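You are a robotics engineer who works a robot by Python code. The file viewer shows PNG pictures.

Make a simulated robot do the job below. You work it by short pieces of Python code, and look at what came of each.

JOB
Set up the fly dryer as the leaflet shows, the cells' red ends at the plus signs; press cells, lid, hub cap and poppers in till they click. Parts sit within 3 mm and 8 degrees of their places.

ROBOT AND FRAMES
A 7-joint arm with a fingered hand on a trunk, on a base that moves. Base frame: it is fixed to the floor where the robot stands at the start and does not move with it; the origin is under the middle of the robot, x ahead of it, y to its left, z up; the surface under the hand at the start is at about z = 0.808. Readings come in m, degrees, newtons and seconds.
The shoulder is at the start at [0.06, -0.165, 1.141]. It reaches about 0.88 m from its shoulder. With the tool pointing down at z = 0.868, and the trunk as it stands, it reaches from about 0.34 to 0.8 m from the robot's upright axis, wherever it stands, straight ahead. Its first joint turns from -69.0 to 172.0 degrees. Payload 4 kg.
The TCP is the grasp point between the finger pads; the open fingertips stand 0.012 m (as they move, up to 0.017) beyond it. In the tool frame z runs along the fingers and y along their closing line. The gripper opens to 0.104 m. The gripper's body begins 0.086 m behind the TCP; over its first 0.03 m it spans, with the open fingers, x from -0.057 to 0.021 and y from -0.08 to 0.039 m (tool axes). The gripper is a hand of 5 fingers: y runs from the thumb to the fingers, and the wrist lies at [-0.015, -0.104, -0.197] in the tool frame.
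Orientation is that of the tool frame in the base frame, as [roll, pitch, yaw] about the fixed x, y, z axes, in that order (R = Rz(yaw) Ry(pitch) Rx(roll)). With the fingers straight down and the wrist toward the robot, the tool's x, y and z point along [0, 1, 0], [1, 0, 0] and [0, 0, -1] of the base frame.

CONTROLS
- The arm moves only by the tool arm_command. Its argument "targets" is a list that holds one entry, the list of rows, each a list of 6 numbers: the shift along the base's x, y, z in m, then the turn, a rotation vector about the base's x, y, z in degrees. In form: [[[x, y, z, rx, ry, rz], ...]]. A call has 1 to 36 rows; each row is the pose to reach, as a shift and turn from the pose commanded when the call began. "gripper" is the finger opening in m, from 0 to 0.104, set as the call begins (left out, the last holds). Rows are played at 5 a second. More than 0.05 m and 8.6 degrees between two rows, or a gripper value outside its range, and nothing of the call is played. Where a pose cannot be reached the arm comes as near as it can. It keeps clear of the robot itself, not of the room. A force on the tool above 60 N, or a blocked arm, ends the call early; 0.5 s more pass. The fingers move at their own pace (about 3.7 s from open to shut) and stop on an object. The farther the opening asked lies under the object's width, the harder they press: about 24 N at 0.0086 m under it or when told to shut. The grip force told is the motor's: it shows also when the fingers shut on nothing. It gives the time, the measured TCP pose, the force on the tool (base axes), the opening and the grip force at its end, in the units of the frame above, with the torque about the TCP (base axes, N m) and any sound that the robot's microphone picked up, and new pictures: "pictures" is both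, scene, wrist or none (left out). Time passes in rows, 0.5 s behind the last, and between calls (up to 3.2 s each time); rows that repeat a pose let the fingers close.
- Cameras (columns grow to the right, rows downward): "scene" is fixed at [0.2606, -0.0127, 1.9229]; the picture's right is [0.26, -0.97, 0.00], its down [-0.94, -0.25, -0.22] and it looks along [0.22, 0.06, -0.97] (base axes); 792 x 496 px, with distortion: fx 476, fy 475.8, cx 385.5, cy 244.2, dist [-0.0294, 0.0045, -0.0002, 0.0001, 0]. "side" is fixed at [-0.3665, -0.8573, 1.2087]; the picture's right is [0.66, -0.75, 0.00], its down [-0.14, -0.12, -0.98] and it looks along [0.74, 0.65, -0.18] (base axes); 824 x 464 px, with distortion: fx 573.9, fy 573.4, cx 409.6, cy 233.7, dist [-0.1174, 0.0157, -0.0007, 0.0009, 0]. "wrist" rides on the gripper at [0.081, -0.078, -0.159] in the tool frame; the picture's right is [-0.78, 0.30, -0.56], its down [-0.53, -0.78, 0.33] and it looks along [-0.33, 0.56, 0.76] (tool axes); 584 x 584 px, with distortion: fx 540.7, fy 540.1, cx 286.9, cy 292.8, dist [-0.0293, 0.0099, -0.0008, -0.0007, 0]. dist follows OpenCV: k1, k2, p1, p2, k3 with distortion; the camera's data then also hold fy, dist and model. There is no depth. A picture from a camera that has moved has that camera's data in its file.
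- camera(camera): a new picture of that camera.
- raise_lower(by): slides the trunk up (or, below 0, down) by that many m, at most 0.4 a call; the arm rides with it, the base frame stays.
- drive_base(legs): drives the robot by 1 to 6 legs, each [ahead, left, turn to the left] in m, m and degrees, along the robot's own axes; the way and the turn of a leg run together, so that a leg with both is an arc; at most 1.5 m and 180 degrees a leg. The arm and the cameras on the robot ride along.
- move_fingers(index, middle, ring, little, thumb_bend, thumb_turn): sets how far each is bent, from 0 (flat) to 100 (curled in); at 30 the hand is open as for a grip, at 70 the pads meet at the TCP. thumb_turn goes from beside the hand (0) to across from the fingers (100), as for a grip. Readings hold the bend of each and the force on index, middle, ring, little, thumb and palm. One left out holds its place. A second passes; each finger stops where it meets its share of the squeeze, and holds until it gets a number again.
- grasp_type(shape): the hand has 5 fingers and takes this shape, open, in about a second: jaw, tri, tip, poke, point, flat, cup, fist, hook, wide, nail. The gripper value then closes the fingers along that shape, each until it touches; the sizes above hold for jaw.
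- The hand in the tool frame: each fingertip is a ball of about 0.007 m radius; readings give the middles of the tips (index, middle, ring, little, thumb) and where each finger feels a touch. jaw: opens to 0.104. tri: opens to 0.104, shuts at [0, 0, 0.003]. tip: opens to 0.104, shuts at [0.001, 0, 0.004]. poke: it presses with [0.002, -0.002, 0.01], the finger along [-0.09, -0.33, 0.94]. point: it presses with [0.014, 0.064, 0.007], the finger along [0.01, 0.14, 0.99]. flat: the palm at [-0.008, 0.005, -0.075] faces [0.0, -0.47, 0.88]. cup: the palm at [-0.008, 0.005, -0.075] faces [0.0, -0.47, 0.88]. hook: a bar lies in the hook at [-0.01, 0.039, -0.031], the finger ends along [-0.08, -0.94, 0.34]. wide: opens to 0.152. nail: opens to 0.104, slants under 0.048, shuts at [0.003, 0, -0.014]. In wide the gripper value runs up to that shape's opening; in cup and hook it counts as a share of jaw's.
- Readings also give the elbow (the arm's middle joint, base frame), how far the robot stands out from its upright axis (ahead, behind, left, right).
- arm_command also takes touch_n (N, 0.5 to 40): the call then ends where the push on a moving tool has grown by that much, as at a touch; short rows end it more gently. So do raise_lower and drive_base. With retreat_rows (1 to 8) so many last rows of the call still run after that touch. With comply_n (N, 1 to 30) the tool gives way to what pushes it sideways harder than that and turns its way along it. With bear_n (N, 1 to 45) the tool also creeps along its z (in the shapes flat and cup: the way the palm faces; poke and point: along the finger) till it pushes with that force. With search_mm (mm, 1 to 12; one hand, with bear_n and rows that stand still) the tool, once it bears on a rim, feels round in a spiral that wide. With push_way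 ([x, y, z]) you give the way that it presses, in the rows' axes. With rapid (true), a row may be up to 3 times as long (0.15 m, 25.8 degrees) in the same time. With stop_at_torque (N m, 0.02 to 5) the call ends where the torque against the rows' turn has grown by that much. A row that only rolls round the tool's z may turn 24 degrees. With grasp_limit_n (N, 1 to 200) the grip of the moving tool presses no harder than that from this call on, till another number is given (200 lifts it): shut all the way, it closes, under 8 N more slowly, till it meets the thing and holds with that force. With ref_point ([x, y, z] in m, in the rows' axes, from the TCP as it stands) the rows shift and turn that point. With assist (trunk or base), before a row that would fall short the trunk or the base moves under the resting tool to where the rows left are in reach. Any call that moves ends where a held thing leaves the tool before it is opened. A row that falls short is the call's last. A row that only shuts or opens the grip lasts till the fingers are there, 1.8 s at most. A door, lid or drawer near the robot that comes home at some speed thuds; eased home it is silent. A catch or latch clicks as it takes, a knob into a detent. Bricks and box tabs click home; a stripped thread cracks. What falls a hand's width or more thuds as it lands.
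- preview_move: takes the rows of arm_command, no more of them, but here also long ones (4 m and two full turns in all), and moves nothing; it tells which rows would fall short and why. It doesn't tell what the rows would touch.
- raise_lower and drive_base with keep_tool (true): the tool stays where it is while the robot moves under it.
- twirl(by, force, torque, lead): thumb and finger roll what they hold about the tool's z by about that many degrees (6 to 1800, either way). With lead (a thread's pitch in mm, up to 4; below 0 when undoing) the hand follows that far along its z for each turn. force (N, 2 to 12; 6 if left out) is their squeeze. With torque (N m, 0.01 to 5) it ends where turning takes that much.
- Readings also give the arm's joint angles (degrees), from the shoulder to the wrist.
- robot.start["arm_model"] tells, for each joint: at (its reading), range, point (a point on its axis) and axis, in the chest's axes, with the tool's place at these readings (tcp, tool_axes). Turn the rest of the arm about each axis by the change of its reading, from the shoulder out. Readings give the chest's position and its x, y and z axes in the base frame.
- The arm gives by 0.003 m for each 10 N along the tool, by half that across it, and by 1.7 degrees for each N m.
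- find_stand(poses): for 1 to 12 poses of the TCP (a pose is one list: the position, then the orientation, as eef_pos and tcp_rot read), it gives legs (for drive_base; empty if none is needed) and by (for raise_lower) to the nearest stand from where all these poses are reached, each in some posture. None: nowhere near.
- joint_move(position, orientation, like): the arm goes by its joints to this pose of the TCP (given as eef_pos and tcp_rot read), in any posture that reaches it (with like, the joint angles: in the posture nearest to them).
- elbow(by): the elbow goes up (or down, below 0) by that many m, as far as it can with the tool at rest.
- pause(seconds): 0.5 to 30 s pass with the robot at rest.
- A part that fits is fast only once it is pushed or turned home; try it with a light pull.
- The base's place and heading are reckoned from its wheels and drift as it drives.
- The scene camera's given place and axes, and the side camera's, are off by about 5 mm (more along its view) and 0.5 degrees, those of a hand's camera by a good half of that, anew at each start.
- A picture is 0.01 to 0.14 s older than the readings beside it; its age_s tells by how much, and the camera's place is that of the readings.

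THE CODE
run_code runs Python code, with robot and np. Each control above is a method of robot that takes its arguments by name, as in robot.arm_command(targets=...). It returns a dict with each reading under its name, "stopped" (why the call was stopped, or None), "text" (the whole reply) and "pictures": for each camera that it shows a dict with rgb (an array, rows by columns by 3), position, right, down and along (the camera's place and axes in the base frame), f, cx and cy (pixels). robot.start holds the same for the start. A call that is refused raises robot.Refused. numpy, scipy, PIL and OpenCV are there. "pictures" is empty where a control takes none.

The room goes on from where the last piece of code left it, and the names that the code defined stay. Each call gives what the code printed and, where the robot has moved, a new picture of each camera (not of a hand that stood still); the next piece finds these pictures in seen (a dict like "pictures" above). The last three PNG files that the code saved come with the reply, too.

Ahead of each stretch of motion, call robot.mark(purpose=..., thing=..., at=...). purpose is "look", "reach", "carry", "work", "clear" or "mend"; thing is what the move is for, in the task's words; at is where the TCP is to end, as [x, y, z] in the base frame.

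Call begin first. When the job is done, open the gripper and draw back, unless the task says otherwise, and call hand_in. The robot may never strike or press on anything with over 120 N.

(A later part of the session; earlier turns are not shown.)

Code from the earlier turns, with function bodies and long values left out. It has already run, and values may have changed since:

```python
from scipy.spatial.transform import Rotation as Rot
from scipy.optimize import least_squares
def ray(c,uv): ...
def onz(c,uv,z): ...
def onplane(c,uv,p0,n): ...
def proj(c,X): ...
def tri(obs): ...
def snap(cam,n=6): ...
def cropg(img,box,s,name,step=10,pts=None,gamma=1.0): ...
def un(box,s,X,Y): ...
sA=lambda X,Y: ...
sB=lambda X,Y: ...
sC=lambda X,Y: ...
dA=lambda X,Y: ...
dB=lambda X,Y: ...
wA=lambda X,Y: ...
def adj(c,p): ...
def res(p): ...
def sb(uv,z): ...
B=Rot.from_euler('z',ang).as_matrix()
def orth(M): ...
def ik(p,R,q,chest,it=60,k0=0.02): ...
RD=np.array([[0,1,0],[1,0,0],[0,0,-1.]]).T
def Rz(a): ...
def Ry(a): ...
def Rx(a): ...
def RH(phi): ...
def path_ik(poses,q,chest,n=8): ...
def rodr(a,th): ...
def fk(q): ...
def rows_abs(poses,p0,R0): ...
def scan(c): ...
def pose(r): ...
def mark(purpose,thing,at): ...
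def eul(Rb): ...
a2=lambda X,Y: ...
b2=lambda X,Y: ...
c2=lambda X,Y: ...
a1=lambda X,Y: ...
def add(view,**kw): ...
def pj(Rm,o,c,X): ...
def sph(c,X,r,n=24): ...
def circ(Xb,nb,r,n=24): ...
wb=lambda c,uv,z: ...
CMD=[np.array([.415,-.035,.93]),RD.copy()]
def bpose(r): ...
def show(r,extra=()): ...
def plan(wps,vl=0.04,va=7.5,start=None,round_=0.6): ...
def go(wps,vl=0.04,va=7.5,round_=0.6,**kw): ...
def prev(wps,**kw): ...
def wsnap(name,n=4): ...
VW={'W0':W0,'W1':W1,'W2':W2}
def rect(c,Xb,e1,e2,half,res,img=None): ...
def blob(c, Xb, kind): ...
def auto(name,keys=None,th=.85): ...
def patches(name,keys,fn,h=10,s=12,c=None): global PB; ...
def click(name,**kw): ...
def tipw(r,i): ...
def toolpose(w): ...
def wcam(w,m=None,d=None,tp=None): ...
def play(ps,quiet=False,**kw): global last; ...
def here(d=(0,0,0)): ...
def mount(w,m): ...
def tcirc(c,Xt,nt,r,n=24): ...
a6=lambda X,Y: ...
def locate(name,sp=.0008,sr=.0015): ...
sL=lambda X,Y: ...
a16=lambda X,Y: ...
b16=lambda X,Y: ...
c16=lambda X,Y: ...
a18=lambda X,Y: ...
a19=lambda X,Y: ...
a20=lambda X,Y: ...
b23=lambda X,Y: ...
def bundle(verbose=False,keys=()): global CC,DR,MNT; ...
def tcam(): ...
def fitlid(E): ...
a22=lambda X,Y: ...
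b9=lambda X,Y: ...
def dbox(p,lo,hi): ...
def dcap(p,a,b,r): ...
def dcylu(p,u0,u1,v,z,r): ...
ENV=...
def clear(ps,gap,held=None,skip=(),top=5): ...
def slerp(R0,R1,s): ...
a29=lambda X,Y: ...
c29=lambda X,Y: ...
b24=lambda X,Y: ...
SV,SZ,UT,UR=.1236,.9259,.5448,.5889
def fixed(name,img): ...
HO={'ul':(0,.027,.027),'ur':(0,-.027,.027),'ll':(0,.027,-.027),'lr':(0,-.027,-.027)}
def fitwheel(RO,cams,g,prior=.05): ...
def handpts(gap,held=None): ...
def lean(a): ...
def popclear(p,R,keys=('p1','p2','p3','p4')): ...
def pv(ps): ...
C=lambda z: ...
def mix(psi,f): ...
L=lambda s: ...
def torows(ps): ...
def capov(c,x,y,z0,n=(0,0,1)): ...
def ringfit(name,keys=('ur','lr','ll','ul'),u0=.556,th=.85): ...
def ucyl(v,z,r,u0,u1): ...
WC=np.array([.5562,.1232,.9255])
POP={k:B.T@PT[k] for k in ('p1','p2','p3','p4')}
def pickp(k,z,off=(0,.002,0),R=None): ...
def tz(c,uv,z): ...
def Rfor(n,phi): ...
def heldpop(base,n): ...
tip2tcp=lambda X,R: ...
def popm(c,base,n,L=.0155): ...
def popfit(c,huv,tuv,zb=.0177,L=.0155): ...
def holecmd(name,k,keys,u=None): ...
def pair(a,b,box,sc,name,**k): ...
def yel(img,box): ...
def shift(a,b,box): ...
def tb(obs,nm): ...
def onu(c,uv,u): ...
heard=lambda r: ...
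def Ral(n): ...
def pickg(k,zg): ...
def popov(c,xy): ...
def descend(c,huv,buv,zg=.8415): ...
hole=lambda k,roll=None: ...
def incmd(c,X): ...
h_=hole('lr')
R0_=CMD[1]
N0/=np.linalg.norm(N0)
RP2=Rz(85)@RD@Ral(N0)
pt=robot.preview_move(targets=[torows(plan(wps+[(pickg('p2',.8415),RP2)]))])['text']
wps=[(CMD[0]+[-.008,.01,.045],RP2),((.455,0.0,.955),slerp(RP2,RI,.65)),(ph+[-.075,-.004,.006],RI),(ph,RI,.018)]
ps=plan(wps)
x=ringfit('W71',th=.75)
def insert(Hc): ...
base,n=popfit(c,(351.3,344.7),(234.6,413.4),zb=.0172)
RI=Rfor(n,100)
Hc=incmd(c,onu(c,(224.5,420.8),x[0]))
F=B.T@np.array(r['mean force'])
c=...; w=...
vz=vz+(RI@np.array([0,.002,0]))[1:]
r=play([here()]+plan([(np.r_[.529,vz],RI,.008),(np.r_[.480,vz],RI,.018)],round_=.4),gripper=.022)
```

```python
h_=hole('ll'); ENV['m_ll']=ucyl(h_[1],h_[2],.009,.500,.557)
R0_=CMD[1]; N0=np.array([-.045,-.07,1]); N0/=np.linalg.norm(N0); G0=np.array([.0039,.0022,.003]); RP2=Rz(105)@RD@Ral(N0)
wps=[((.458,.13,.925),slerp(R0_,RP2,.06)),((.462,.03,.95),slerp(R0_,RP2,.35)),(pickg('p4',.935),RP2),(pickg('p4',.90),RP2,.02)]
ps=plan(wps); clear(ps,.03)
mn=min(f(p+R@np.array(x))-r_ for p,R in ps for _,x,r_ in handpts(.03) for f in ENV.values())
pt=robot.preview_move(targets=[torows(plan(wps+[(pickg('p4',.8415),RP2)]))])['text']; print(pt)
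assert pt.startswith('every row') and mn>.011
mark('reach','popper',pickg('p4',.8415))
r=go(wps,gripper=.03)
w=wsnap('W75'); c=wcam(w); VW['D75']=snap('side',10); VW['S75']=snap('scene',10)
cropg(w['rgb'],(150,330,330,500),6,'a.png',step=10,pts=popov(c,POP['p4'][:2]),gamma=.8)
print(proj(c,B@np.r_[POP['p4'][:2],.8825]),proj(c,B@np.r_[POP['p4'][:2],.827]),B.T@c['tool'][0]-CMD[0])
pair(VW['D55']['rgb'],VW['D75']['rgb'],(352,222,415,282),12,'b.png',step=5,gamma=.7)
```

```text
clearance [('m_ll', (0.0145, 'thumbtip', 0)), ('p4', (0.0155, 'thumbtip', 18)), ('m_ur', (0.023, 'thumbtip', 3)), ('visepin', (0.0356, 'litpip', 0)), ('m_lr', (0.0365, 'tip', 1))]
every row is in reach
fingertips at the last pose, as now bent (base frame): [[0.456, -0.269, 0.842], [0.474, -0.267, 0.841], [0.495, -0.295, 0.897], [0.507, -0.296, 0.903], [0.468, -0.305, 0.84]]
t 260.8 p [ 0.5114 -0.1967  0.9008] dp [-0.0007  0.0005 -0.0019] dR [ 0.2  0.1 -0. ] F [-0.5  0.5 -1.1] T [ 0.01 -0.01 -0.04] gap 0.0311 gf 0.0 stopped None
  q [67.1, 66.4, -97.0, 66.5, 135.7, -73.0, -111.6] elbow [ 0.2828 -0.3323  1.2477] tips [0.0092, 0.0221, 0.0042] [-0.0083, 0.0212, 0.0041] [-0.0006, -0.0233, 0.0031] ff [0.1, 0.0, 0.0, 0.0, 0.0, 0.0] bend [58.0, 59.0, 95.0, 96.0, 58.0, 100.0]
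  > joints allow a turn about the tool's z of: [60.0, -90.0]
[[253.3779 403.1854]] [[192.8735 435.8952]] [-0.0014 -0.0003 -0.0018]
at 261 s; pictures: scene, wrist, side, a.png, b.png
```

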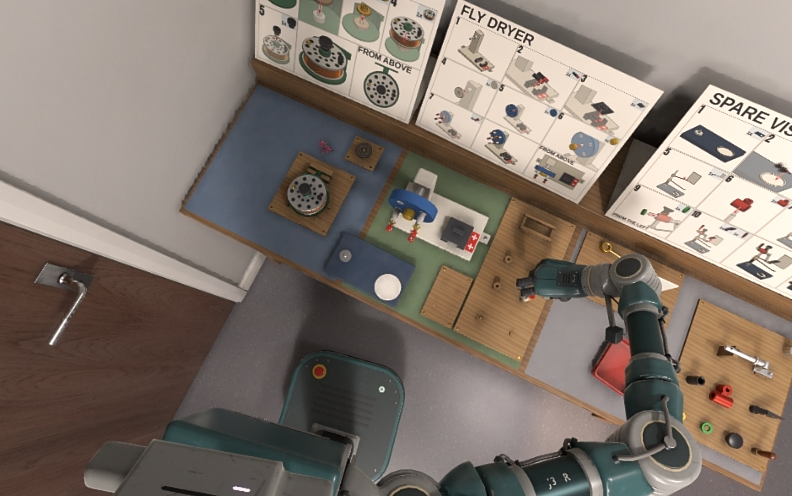

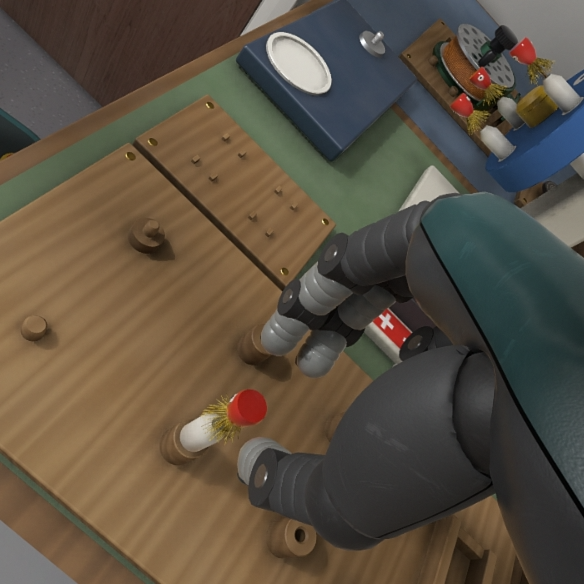

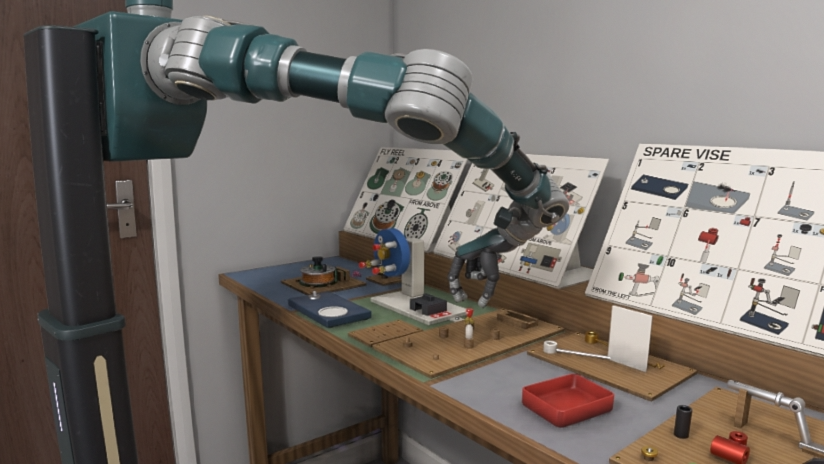

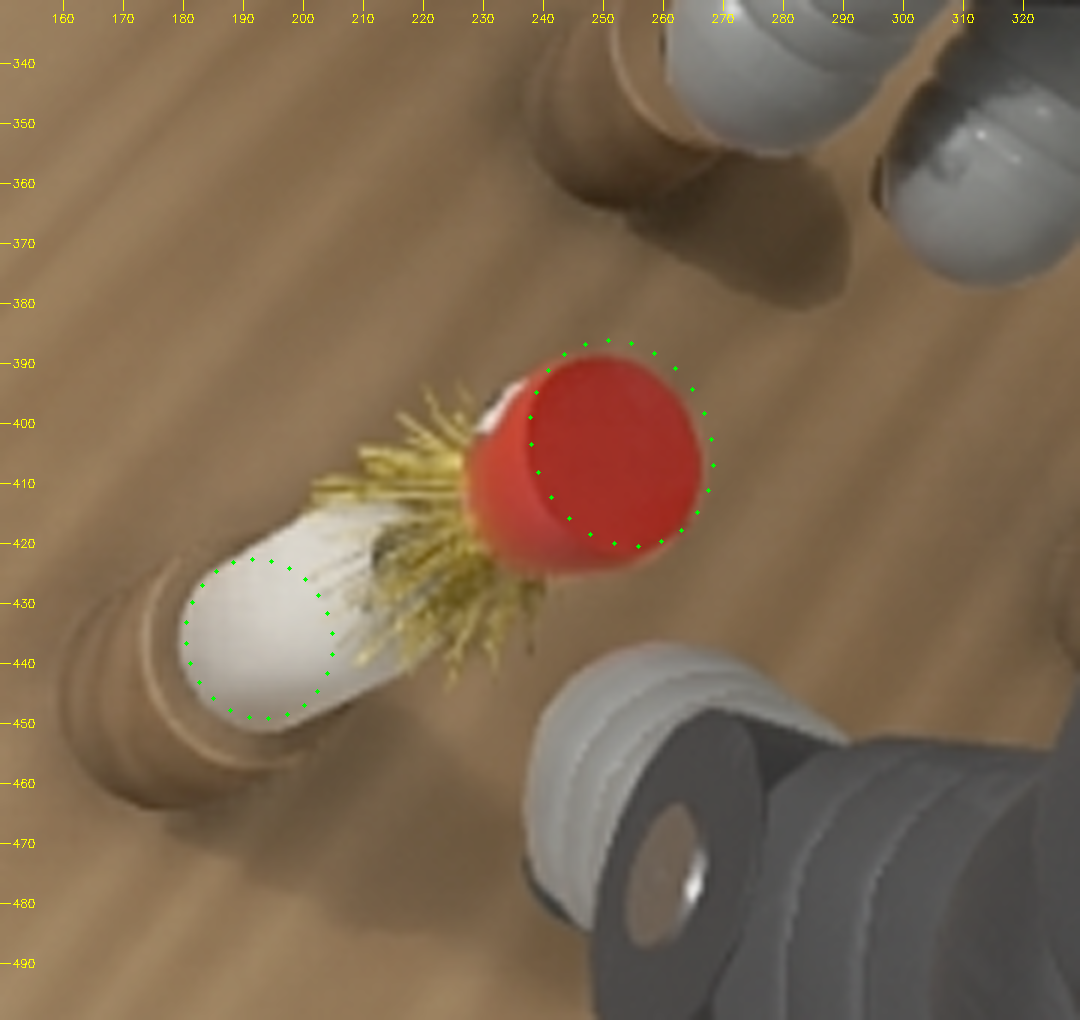

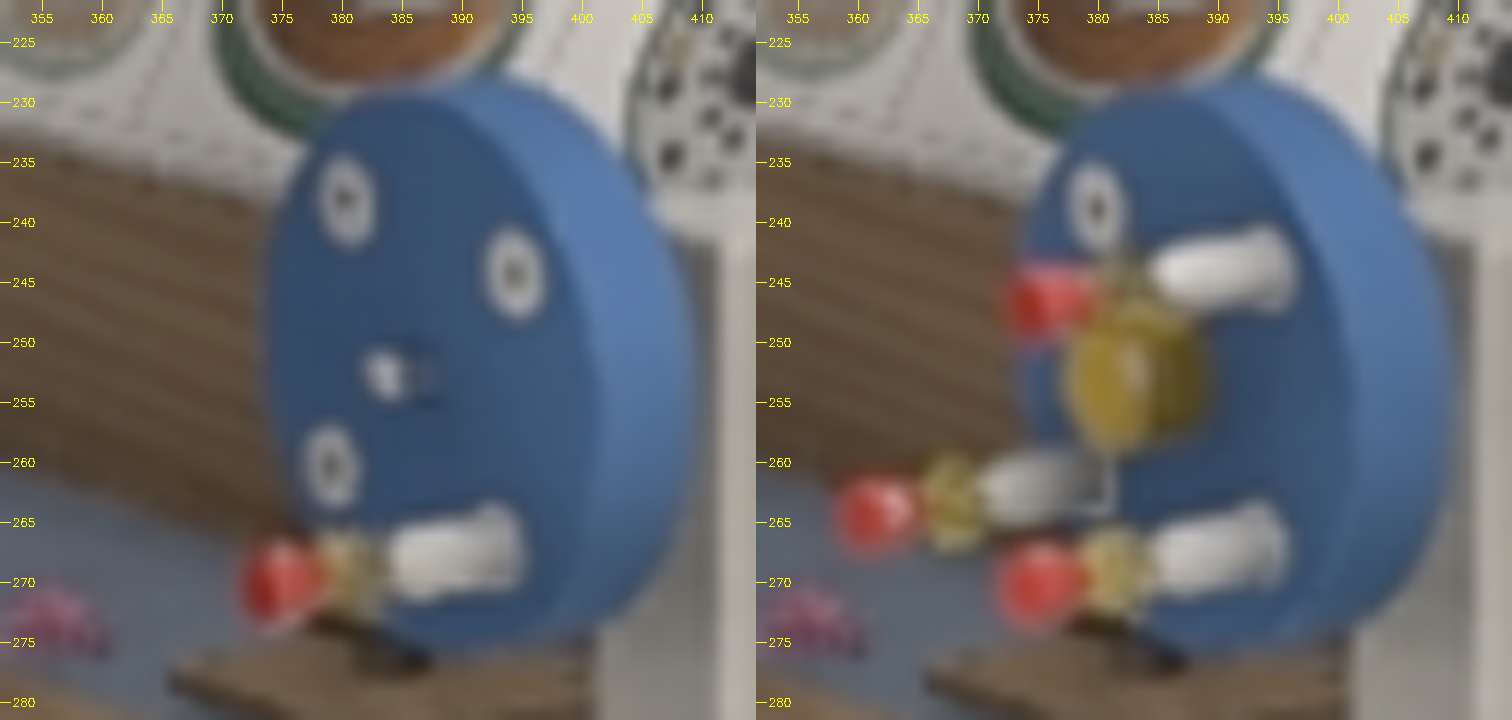

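```python
r=descend(c,(252,405.2),(191.8,437.6))
w=wsnap('W76'); c=wcam(w); b0=G0+N0*(.8415-.827)
cropg(w['rgb'],(190,290,410,500),5,'a.png',step=10,pts=popm(c,b0,N0)[:54],gamma=.8)
cd=fixed('D',VW['D75']); uv,sc,d=blob(cd,np.array([.556,SV,SZ])+HO['ul'],'ring'); print(uv,sc,d)
```

```text
[ 0.5076 -0.197   0.8825] [ 0.5077 -0.1969  0.827 ] [ 0.5136 -0.198 ] 0.8441613011428384 [ 0.5121 -0.1972  0.9027]
t 262.6 p [ 0.5121 -0.1978  0.8438] dp [-0.0014  0.0001 -0.0004] dR [ 0.2  0.1 -0. ] F [-0.4 -0.2 -0.6] T [-0.    0.01 -0.01] gap 0.0311 gf 0.1 stopped None
  q [60.8, 59.9, -97.5, 56.3, 139.1, -71.2, -118.9] elbow [ 0.3004 -0.3079  1.2179] tips [0.0092, 0.0221, 0.0042] [-0.0083, 0.0212, 0.0041] [-0.0006, -0.0233, 0.0031] ff [0.0, 0.1, 0.1, 0.1, 0.1, 0.0] bend [58.0, 59.0, 95.0, 96.0, 58.0, 100.0]
  > joints allow a turn about the tool's z of: [70.0, -80.0]
(np.float64(379.93824790652957), np.float64(238.91726768860562)) 0.8864337801933289 (8, -3)
at 263 s; pictures: scene, wrist, side, a.png
```

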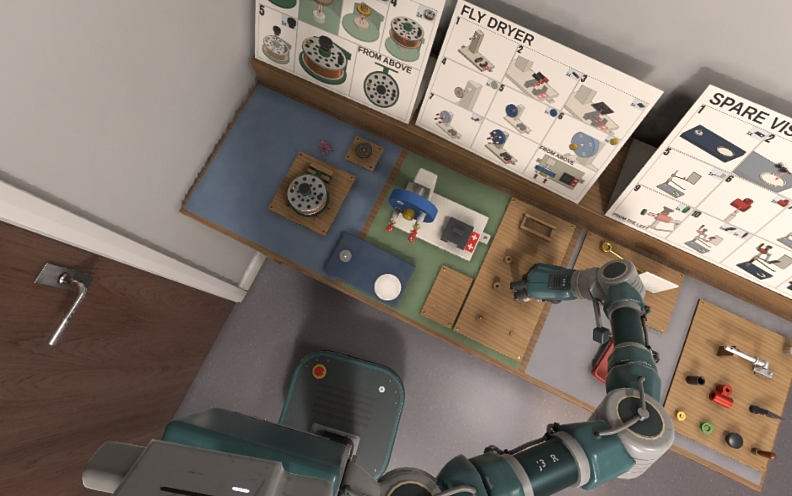

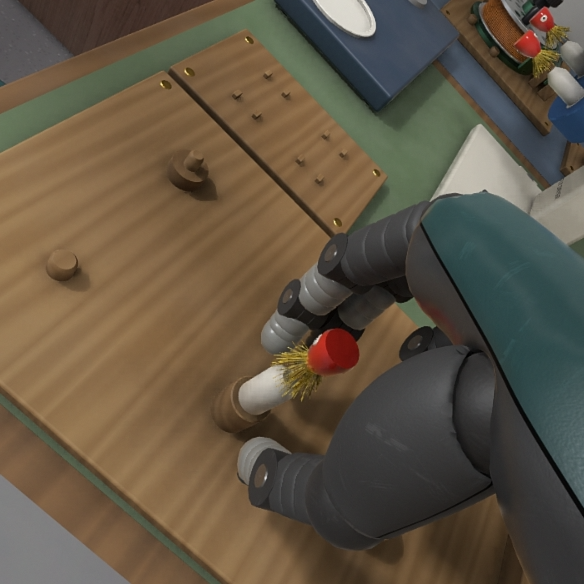

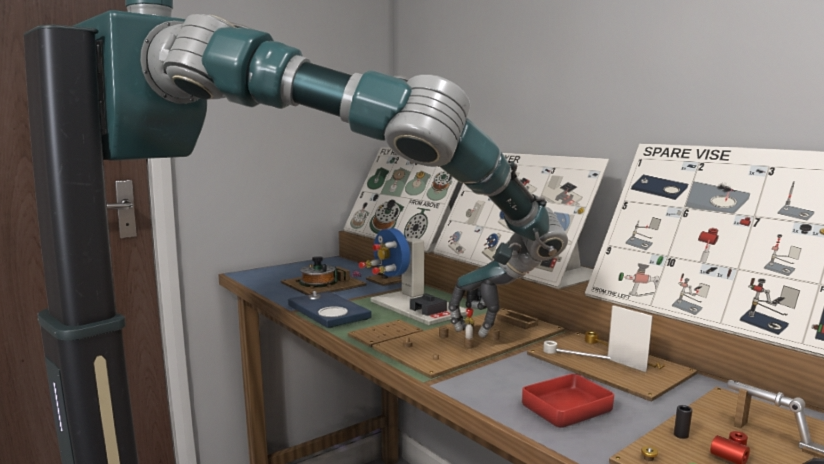

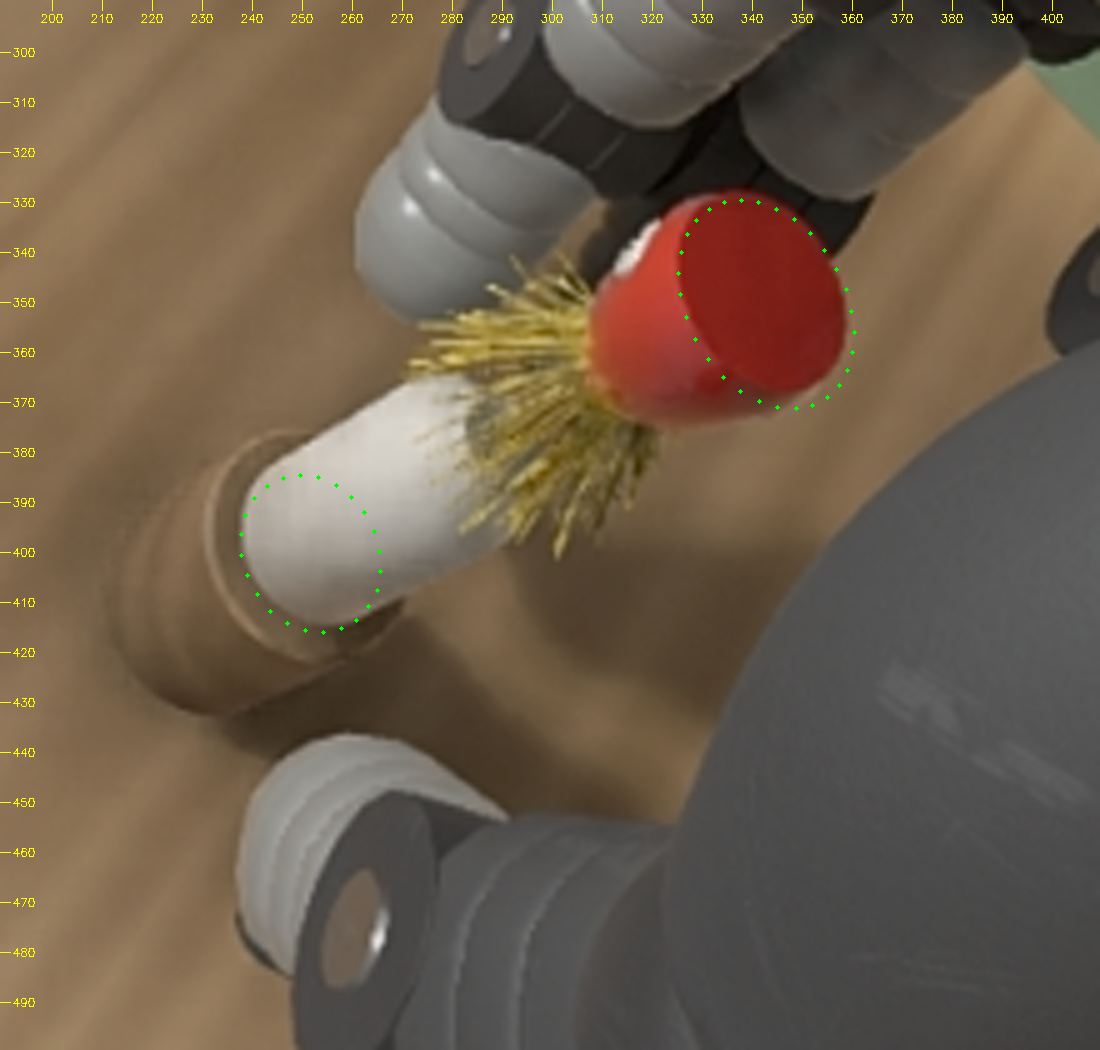

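```python
WR=2.5
r=play([here()]*3,gripper=0,grasp_limit_n=12)
ff=r['finger forces']
if ff[0]>3.5 and ff[4]>3.5:
    mark('carry','popper',hole('ul')-[.017,0,0])
    r=go([(CMD[0]+[0,0,.016],RP2,.005),(CMD[0]+[0,0,.04],RP2,.012)],round_=.4)
w=wsnap('W77'); c=wcam(w)
cropg(w['rgb'],(210,310,390,450),6,'a.png',step=10,gamma=.8)
```

```text
t 264.8 p [ 0.512  -0.198   0.8439] dp [-0.0015 -0.     -0.0003] dR [ 0.2  0.1 -0. ] F [-1.4  0.4 -0.1] T [ 0.04 -0.02 -0.01] gap 0.0059 gf 11.6 stopped None
  q [60.9, 59.9, -97.5, 56.3, 139.1, -71.3, -118.8] elbow [ 0.3004 -0.3079  1.2179] tips [0.0092, 0.0121, 0.0039] [-0.0091, 0.0011, 0.0013] [-0.001, -0.008, 0.0018] ff [7.6, 0.0, 0.0, 0.0, 8.0, 0.0] bend [66.0, 72.0, 99.0, 100.0, 67.0, 100.0]
  > mean force: [-0.19, 0.31, 0.13]
  > touch: [[0.0071, 0.0074, 0.0036], -, -, -, [0.0014, -0.0041, 0.0019]]
  > joints allow a turn about the tool's z of: [70.0, -80.0]
t 266.8 p [ 0.5133 -0.1972  0.8827] dp [-0.0002  0.0007 -0.0015] dR [ 0.2  0.1 -0. ] F [ 0.3 -0.4  0.3] T [ 0.   -0.01 -0.01] gap 0.0047 gf 12.1 stopped None
  q [64.5, 64.1, -96.2, 62.9, 136.3, -72.6, -113.9] elbow [ 0.2886 -0.3247  1.2385] tips [0.0097, 0.0106, 0.004] [-0.0087, 0.0, 0.0011] [0.0008, -0.0089, 0.0019] ff [8.0, 0.0, 0.0, 0.0, 9.1, 0.0] bend [66.0, 72.0, 100.0, 100.0, 67.0, 100.0]
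  > touch: [[0.0081, 0.0077, 0.004], -, -, -, [0.001, -0.0035, 0.0021]]
  > joints allow a turn about the tool's z of: [60.0, -80.0]
at 267 s; pictures: scene, wrist, side, a.png
```

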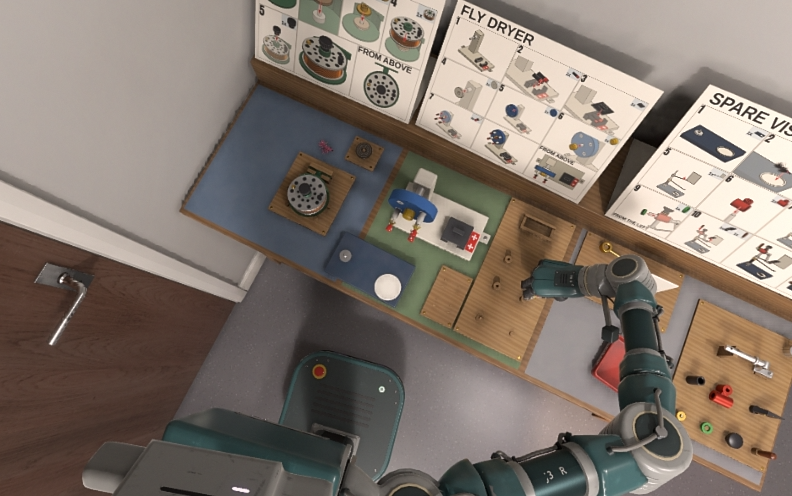

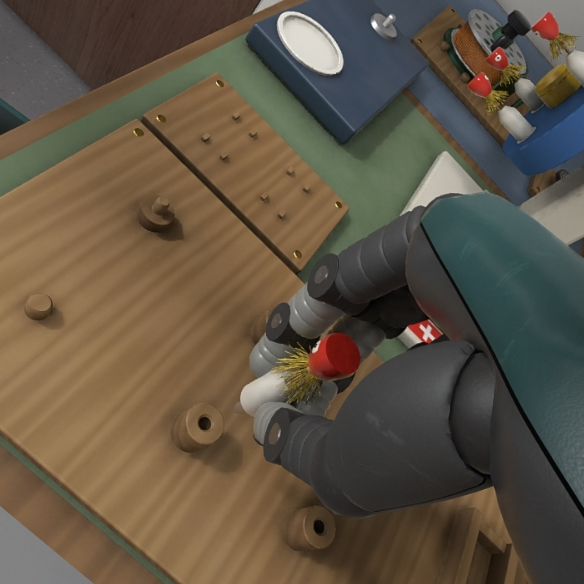

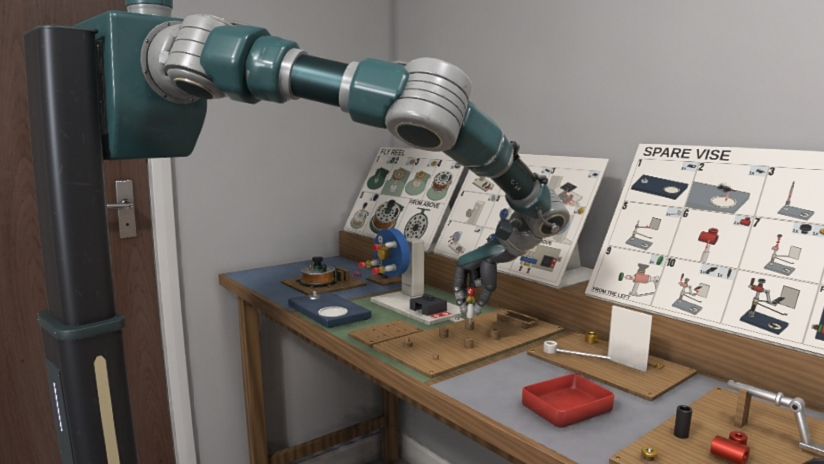

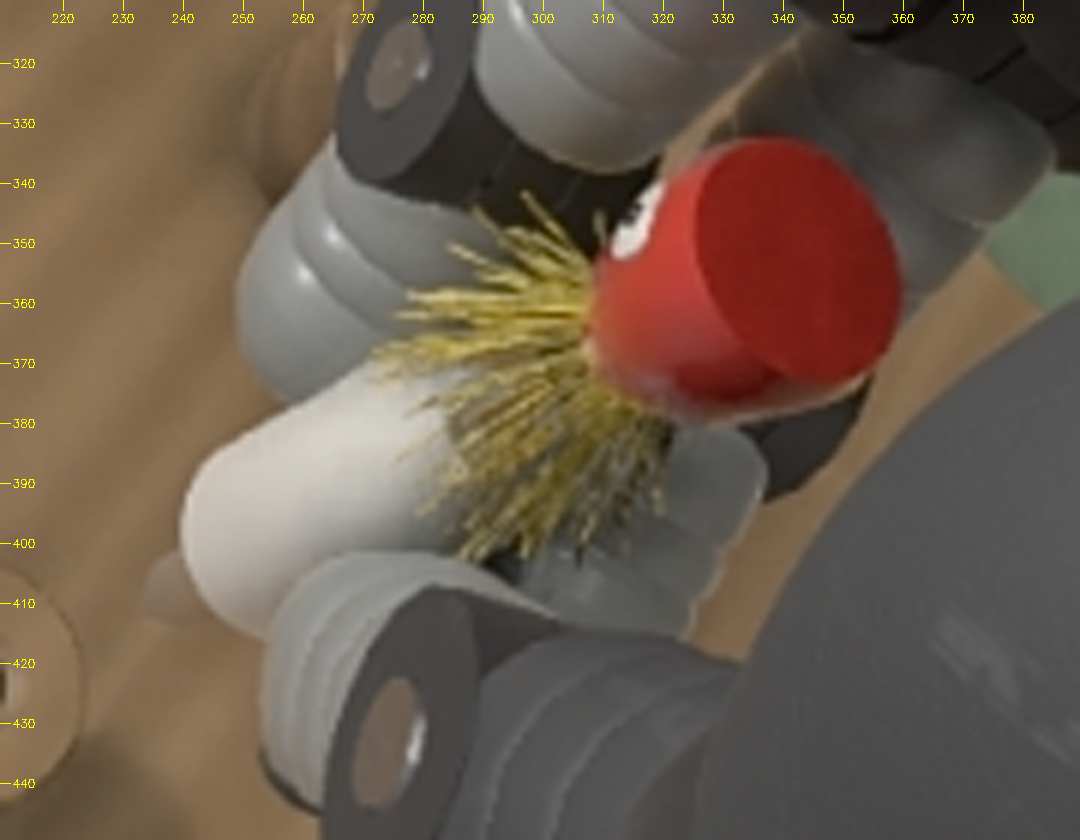

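```python
base,n=popfit(c,(342.6,352.7),(235.3,409.8),zb=.0172); T=base+.0155*n
ENV.pop('p4')
for k in ('lr','ur','ll'): h_=hole(k); ENV['m_'+k]=ucyl(h_[1],h_[2]-.001,.009,.500,.557)
for phi in (120,128,135,142):
    R=Rfor(n,phi); p=tip2tcp(hole('ul')+[.0155,0,0],R); print(phi,end=' ')
    clear([(p,R),(p-[.015,0,0],R),(p-[.03,0,0],R),(p-[.06,0,0],R)],.024,skip=('wheel',),top=3)
RI=Rfor(n,135); ph=tip2tcp(hole('ul')-[.011,0,0],RI)
wps=[(CMD[0]+[-.004,.012,.04],RP2),((.448,0.02,.965),slerp(RP2,RI,.7)),(ph+[-.072,-.004,.002],RI),(ph,RI,.018)]
ps=plan(wps); clear(ps,.004,held=heldpop(base,n),top=7)
mn=min(f(p+R@np.array(x))-r_ for p,R in ps for _,x,r_ in handpts(.004,heldpop(base,n)) for k,f in ENV.items() if k!='wheel')
pt=robot.preview_move(targets=[torows(ps)])['text']; print(pt)
assert pt.startswith('every row') and mn>.014
r=go(wps)
w=wsnap('W78',6); c=wcam(w)
cropg(w['rgb'],(190,310,380,450),6,'a.png',step=10,gamma=.7,pts=popm(c,base,n))
cropg(w['rgb'],(50,200,330,480),4,'b.png',step=10,gamma=.7); print(B.T@c['tool'][0],CMD[0])
```

```text
base [0.0026 0.0015 0.0172] n [-0.0583 -0.0441  0.9973] tilt 4.2 tip [0.0017 0.0009 0.0327] at grip [0.0035 0.0022 0.003 ]
120 clearance [('m_ll', (0.0081, 'pip', 0)), ('cap', (0.0109, 'tip', 0)), ('m_ur', (0.0332, 'thumbip', 1))]
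128 clearance [('m_ll', (0.0114, 'pip', 0)), ('cap', (0.0133, 'tip', 0)), ('m_ur', (0.0293, 'thumbip', 1))]
135 clearance [('m_ll', (0.0147, 'pip', 0)), ('cap', (0.0155, 'tip', 0)), ('m_ur', (0.0258, 'thumbip', 0))]
142 clearance [('cap', (0.0176, 'tip', 0)), ('m_ll', (0.0183, 'pip', 0)), ('m_ur', (0.0218, 'thumbpp', 0))]
clearance [('wheel', (0.0093, 'pin', 20)), ('cap', (0.0211, 'body', 20)), ('m_ur', (0.0238, 'pin', 13)), ('m_ll', (0.0243, 'dip', 20)), ('bench', (0.0456, 'pin', 0)), ('m_lr', (0.051, 'pin', 13)), ('tower', (0.0638, 'pin', 20))]
every row is in reach
fingertips at the last pose, as now bent (base frame): [[0.533, 0.055, 0.943], [0.533, 0.061, 0.964], [0.47, 0.082, 0.983], [0.467, 0.09, 0.993], [0.532, 0.048, 0.964]]
t 271.5 p [0.5132 0.1502 0.9579] dp [0.0005 0.0002 0.0001] dR [0.2 0.4 0.2] F [-0.  -0.4 -1.1] T [ 0.   -0.01 -0.01] gap 0.0046 gf 12.3 stopped None
  q [54.8, 39.6, -101.3, 118.4, -15.5, -64.6, -33.4] elbow [ 0.3433 -0.2175  1.15  ] tips [0.0082, 0.011, 0.0043] [-0.0087, 0.0, 0.0011] [-0.0002, -0.0103, 0.0019] ff [9.2, 0.1, 0.1, 0.1, 9.7, 0.0] bend [66.0, 73.0, 100.0, 100.0, 67.0, 100.0]
  > touch: [[0.0072, 0.0074, 0.0037], -, -, -, [0.002, -0.0047, 0.0027]]
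  > joints allow a turn about the tool's z of: [210.0, -120.0]
[0.5133 0.1491 0.9581] [0.5128 0.1499 0.9578]
at 271 s; pictures: scene, wrist, side, a.png, b.png
```

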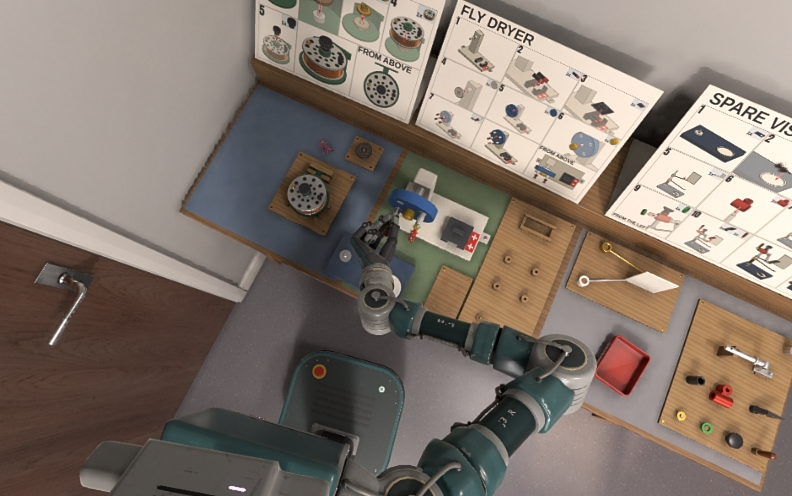

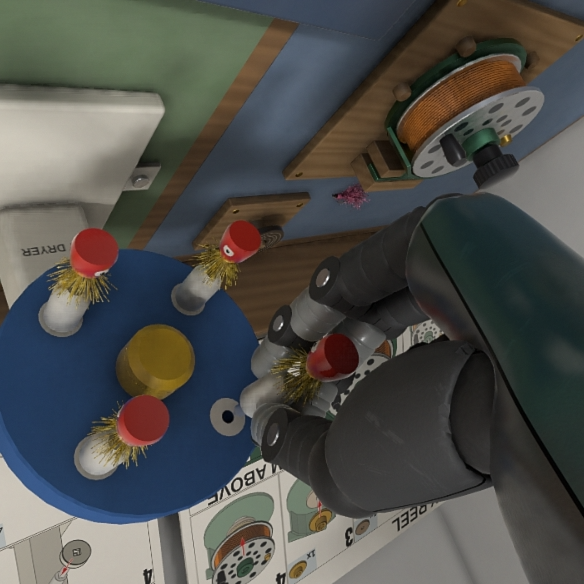

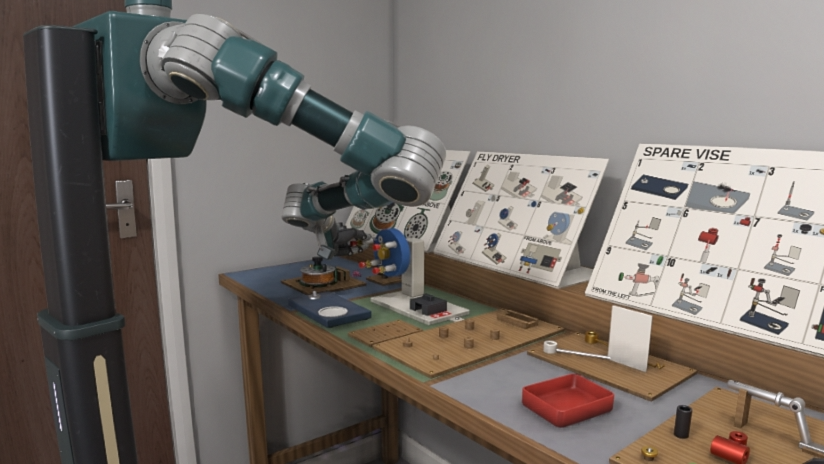

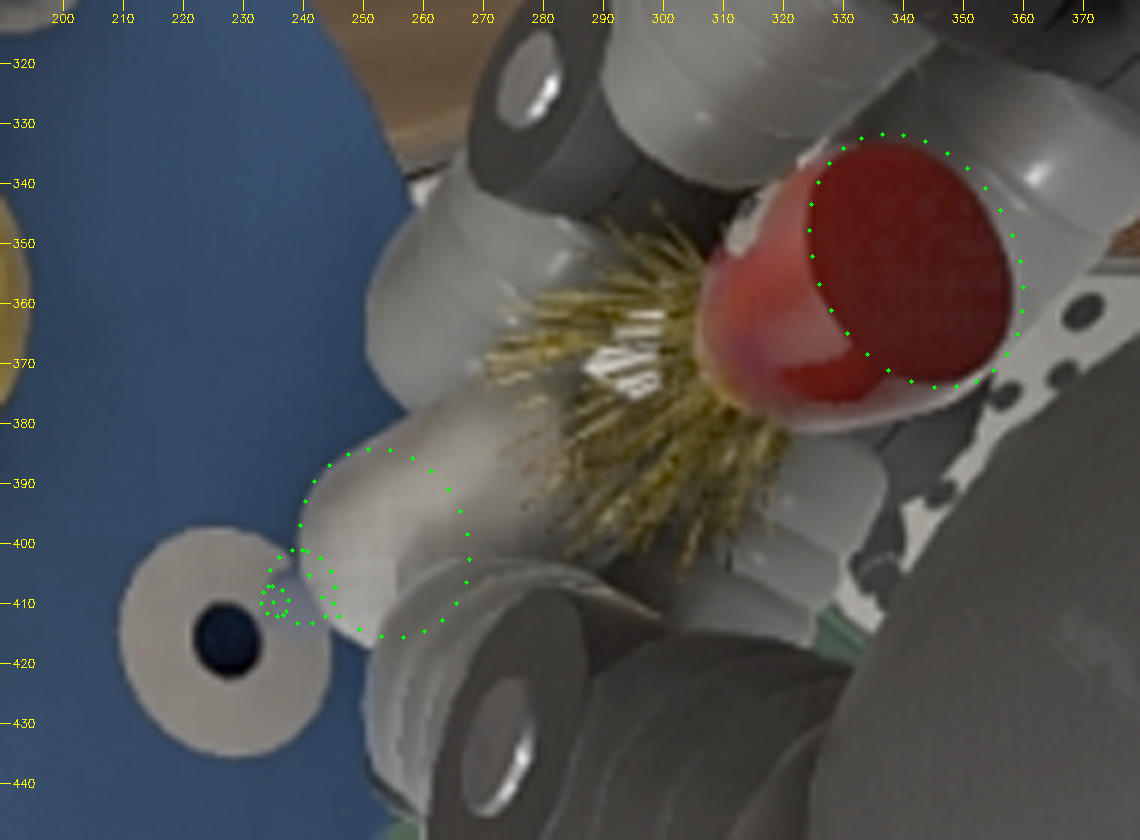

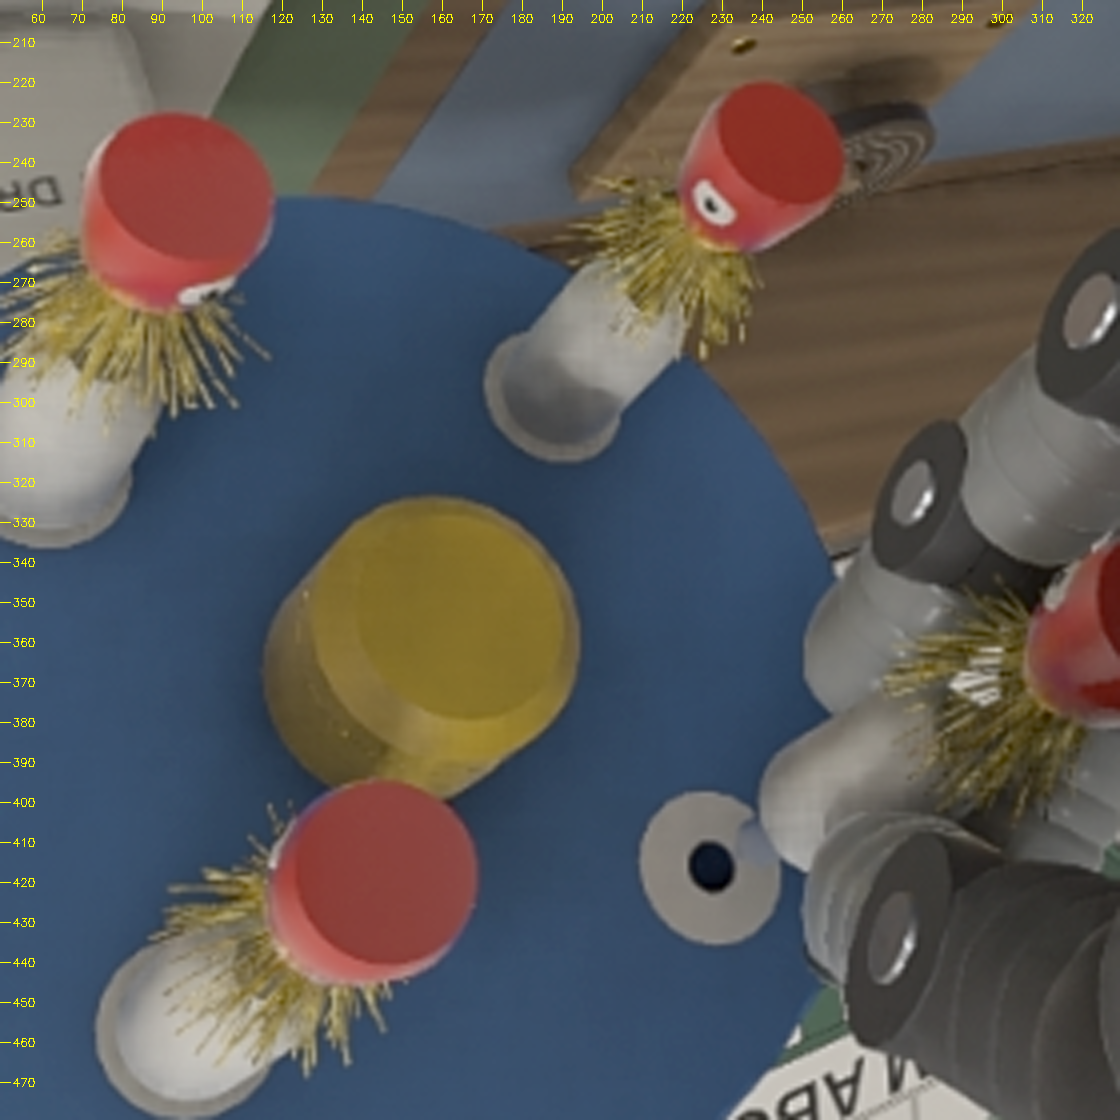

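```python
def wheel6(c,rings,heads):
    O=[(np.array(HO[k]),uv) for k,uv in rings.items()]+[(np.array(HO[k])+[-.0552,0,0],uv) for k,uv in heads.items()]
    f=lambda x: np.concatenate([proj(c,B@(x[:3]+Rot.from_rotvec(x[3:]).as_matrix()@a))[0]-uv for a,uv in O])/.5
    s=least_squares(f,np.r_[WC,0,0,0],x_scale=.001); sd=np.sqrt(np.diag(np.linalg.inv(s.jac.T@s.jac)))
    print('wheel',s.x[:3],np.degrees(s.x[3:]).round(2),'sd',sd[:3],np.degrees(sd[3:]).round(2),'res',(s.fun*.5).round(1)); return s.x[:3],Rot.from_rotvec(s.x[3:]).as_matrix()
wc,wR=wheel6(c,dict(ul=(227.2,416.2),ll=(187.5,298.3),ur=(95.5,457.3),lr=(61,317)),dict(lr=(95.8,245.8),ll=(244.4,235),ur=(145.8,417.5)))
Xh=wc+wR@np.array(HO['ul']); print(Xh)
base,n=popfit(c,(341.3,353.2),(235,410.8),zb=.0172); T=base+.0155*n; RI=Rfor(n,135)
Hc=incmd(c,onu(c,(227.2,416.2),Xh[0])); print('hole',Hc,'tcp at hole',tip2tcp(Hc,RI),CMD[0],'centre cmd',incmd(c,wc))
```

```text
wheel [0.5562 0.1239 0.9258] [ 3.59 -0.96  0.27] sd [0.0003 0.0002 0.0001] [0.11 0.13 0.12] res [-0.1  0.5  0.1  0.3  1.  -0.9 -1.   0.  -0.2 -0.1  0.4  0.1 -0.1  0.1]
[0.5556 0.1492 0.9544]
base [0.0027 0.0011 0.0172] n [-0.064  -0.0446  0.9969] tilt 4.5 tip [0.0017 0.0004 0.0327] at grip [0.0036 0.0017 0.003 ]
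hole [0.555  0.15   0.9543] tcp at hole [0.5226 0.1514 0.9583] [0.5128 0.1499 0.9578] centre cmd [0.5557 0.1246 0.9259]
at 271 s; pictures: none, as the robot has not moved
```

```python
mark('carry','popper',tip2tcp(Hc+[.0165,0,0],RI))
r=insert(Hc+[.0008,0,0])
k=0
while not heard(r) and not r['stopped'] and k<3 and (B.T@np.array(r['contact_force']))[0]>-3:
    mark('work','popper',CMD[0]+[.0008,0,0]); r=play([here((.0008,0,0))]); k+=1
w=wsnap('W79',4); c=wcam(w)
cropg(w['rgb'],(190,310,380,450),6,'a.png',step=10,gamma=.7,pts=np.vstack([popm(c,base,n)[:54],tcirc(c,base,n,.008)])); print(CMD[0])
cropg(w['rgb'],(50,180,350,480),4,'b.png',step=10,gamma=.7)
```

```text
t 274.0 p [0.539  0.1531 0.9587] dp [-0.0008  0.0017  0.0004] dR [ 0.2  0.3 -0.1] F [-1.5 -0.1 -1.1] T [ 0.    0.   -0.01] gap 0.0045 gf 12.5 stopped None
  q [56.4, 39.0, -99.9, 114.8, -12.8, -61.5, -34.0] elbow [ 0.3496 -0.2124  1.1572] tips [0.0082, 0.011, 0.0043] [-0.0087, 0.0, 0.0011] [-0.0002, -0.0103, 0.0019] ff [9.4, 0.1, 0.0, 0.0, 9.3, 0.0] bend [66.0, 73.0, 100.0, 100.0, 67.0, 100.0]
  > touch: [[0.0072, 0.0075, 0.0035], -, -, -, [0.0008, -0.0051, 0.0022]]
  > joints allow a turn about the tool's z of: [210.0, -130.0]
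t 274.3 p [0.5391 0.153  0.9588] dp [-0.0016  0.0016  0.0005] dR [ 0.2  0.3 -0.1] F [-1.6 -0.8 -1.2] T [-0.01  0.02  0.03] gap 0.0045 gf 12.1 stopped None
  q [56.4, 39.0, -99.9, 114.8, -12.7, -61.4, -34.0] elbow [ 0.3496 -0.2124  1.1572] tips [0.0082, 0.011, 0.0043] [-0.0087, 0.0, 0.0011] [-0.0002, -0.0103, 0.0019] ff [9.5, 0.0, 0.0, 0.0, 9.1, 0.0] bend [66.0, 73.0, 100.0, 100.0, 67.0, 100.0]
  > touch: [[0.007, 0.0069, 0.0038], -, -, -, [0.0014, -0.0046, 0.0025]]
  > joints allow a turn about the tool's z of: [210.0, -130.0]
t 274.7 p [0.5393 0.153  0.9584] dp [-0.0022  0.0017  0.0001] dR [0.2 0.3 0. ] F [-1.5 -0.9 -0.4] T [ 0.02  0.01 -0.02] gap 0.0045 gf 12.1 stopped None
  q [56.4, 39.0, -99.9, 114.7, -12.8, -61.4, -33.9] elbow [ 0.3496 -0.2124  1.1572] tips [0.0082, 0.011, 0.0043] [-0.0087, 0.0, 0.0011] [-0.0002, -0.0103, 0.0019] ff [9.3, 0.1, 0.0, 0.1, 9.6, 0.0] bend [66.0, 73.0, 100.0, 100.0, 67.0, 100.0]
  > touch: [[0.0065, 0.0072, 0.0039], -, -, -, [0.0004, -0.0054, 0.0022]]
  > joints allow a turn about the tool's z of: [210.0, -130.0]
t 275.0 p [0.5405 0.1515 0.9575] dp [-0.0018  0.0002 -0.0008] dR [ 0.2  0.3 -0.1] F [-2.4  1.  -1.2] T [-0.    0.01  0.  ] gap 0.0045 gf 12.2 stopped None
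  q [56.4, 39.0, -99.9, 114.4, -12.8, -61.1, -33.9] elbow [ 0.3496 -0.2124  1.1572] tips [0.0082, 0.011, 0.0043] [-0.0087, 0.0, 0.0011] [-0.0002, -0.0103, 0.0019] ff [9.3, 0.0, 0.0, 0.0, 9.6, 0.1] bend [66.0, 73.0, 100.0, 100.0, 67.0, 100.0]
  > touch: [[0.0072, 0.0067, 0.0043], -, -, -, [0.0006, -0.0049, 0.0016]]
  > joints allow a turn about the tool's z of: [210.0, -130.0]
  > heard: snap
[0.5423 0.1514 0.9583]
at 275 s; pictures: scene, wrist, side, a.png, b.png
```

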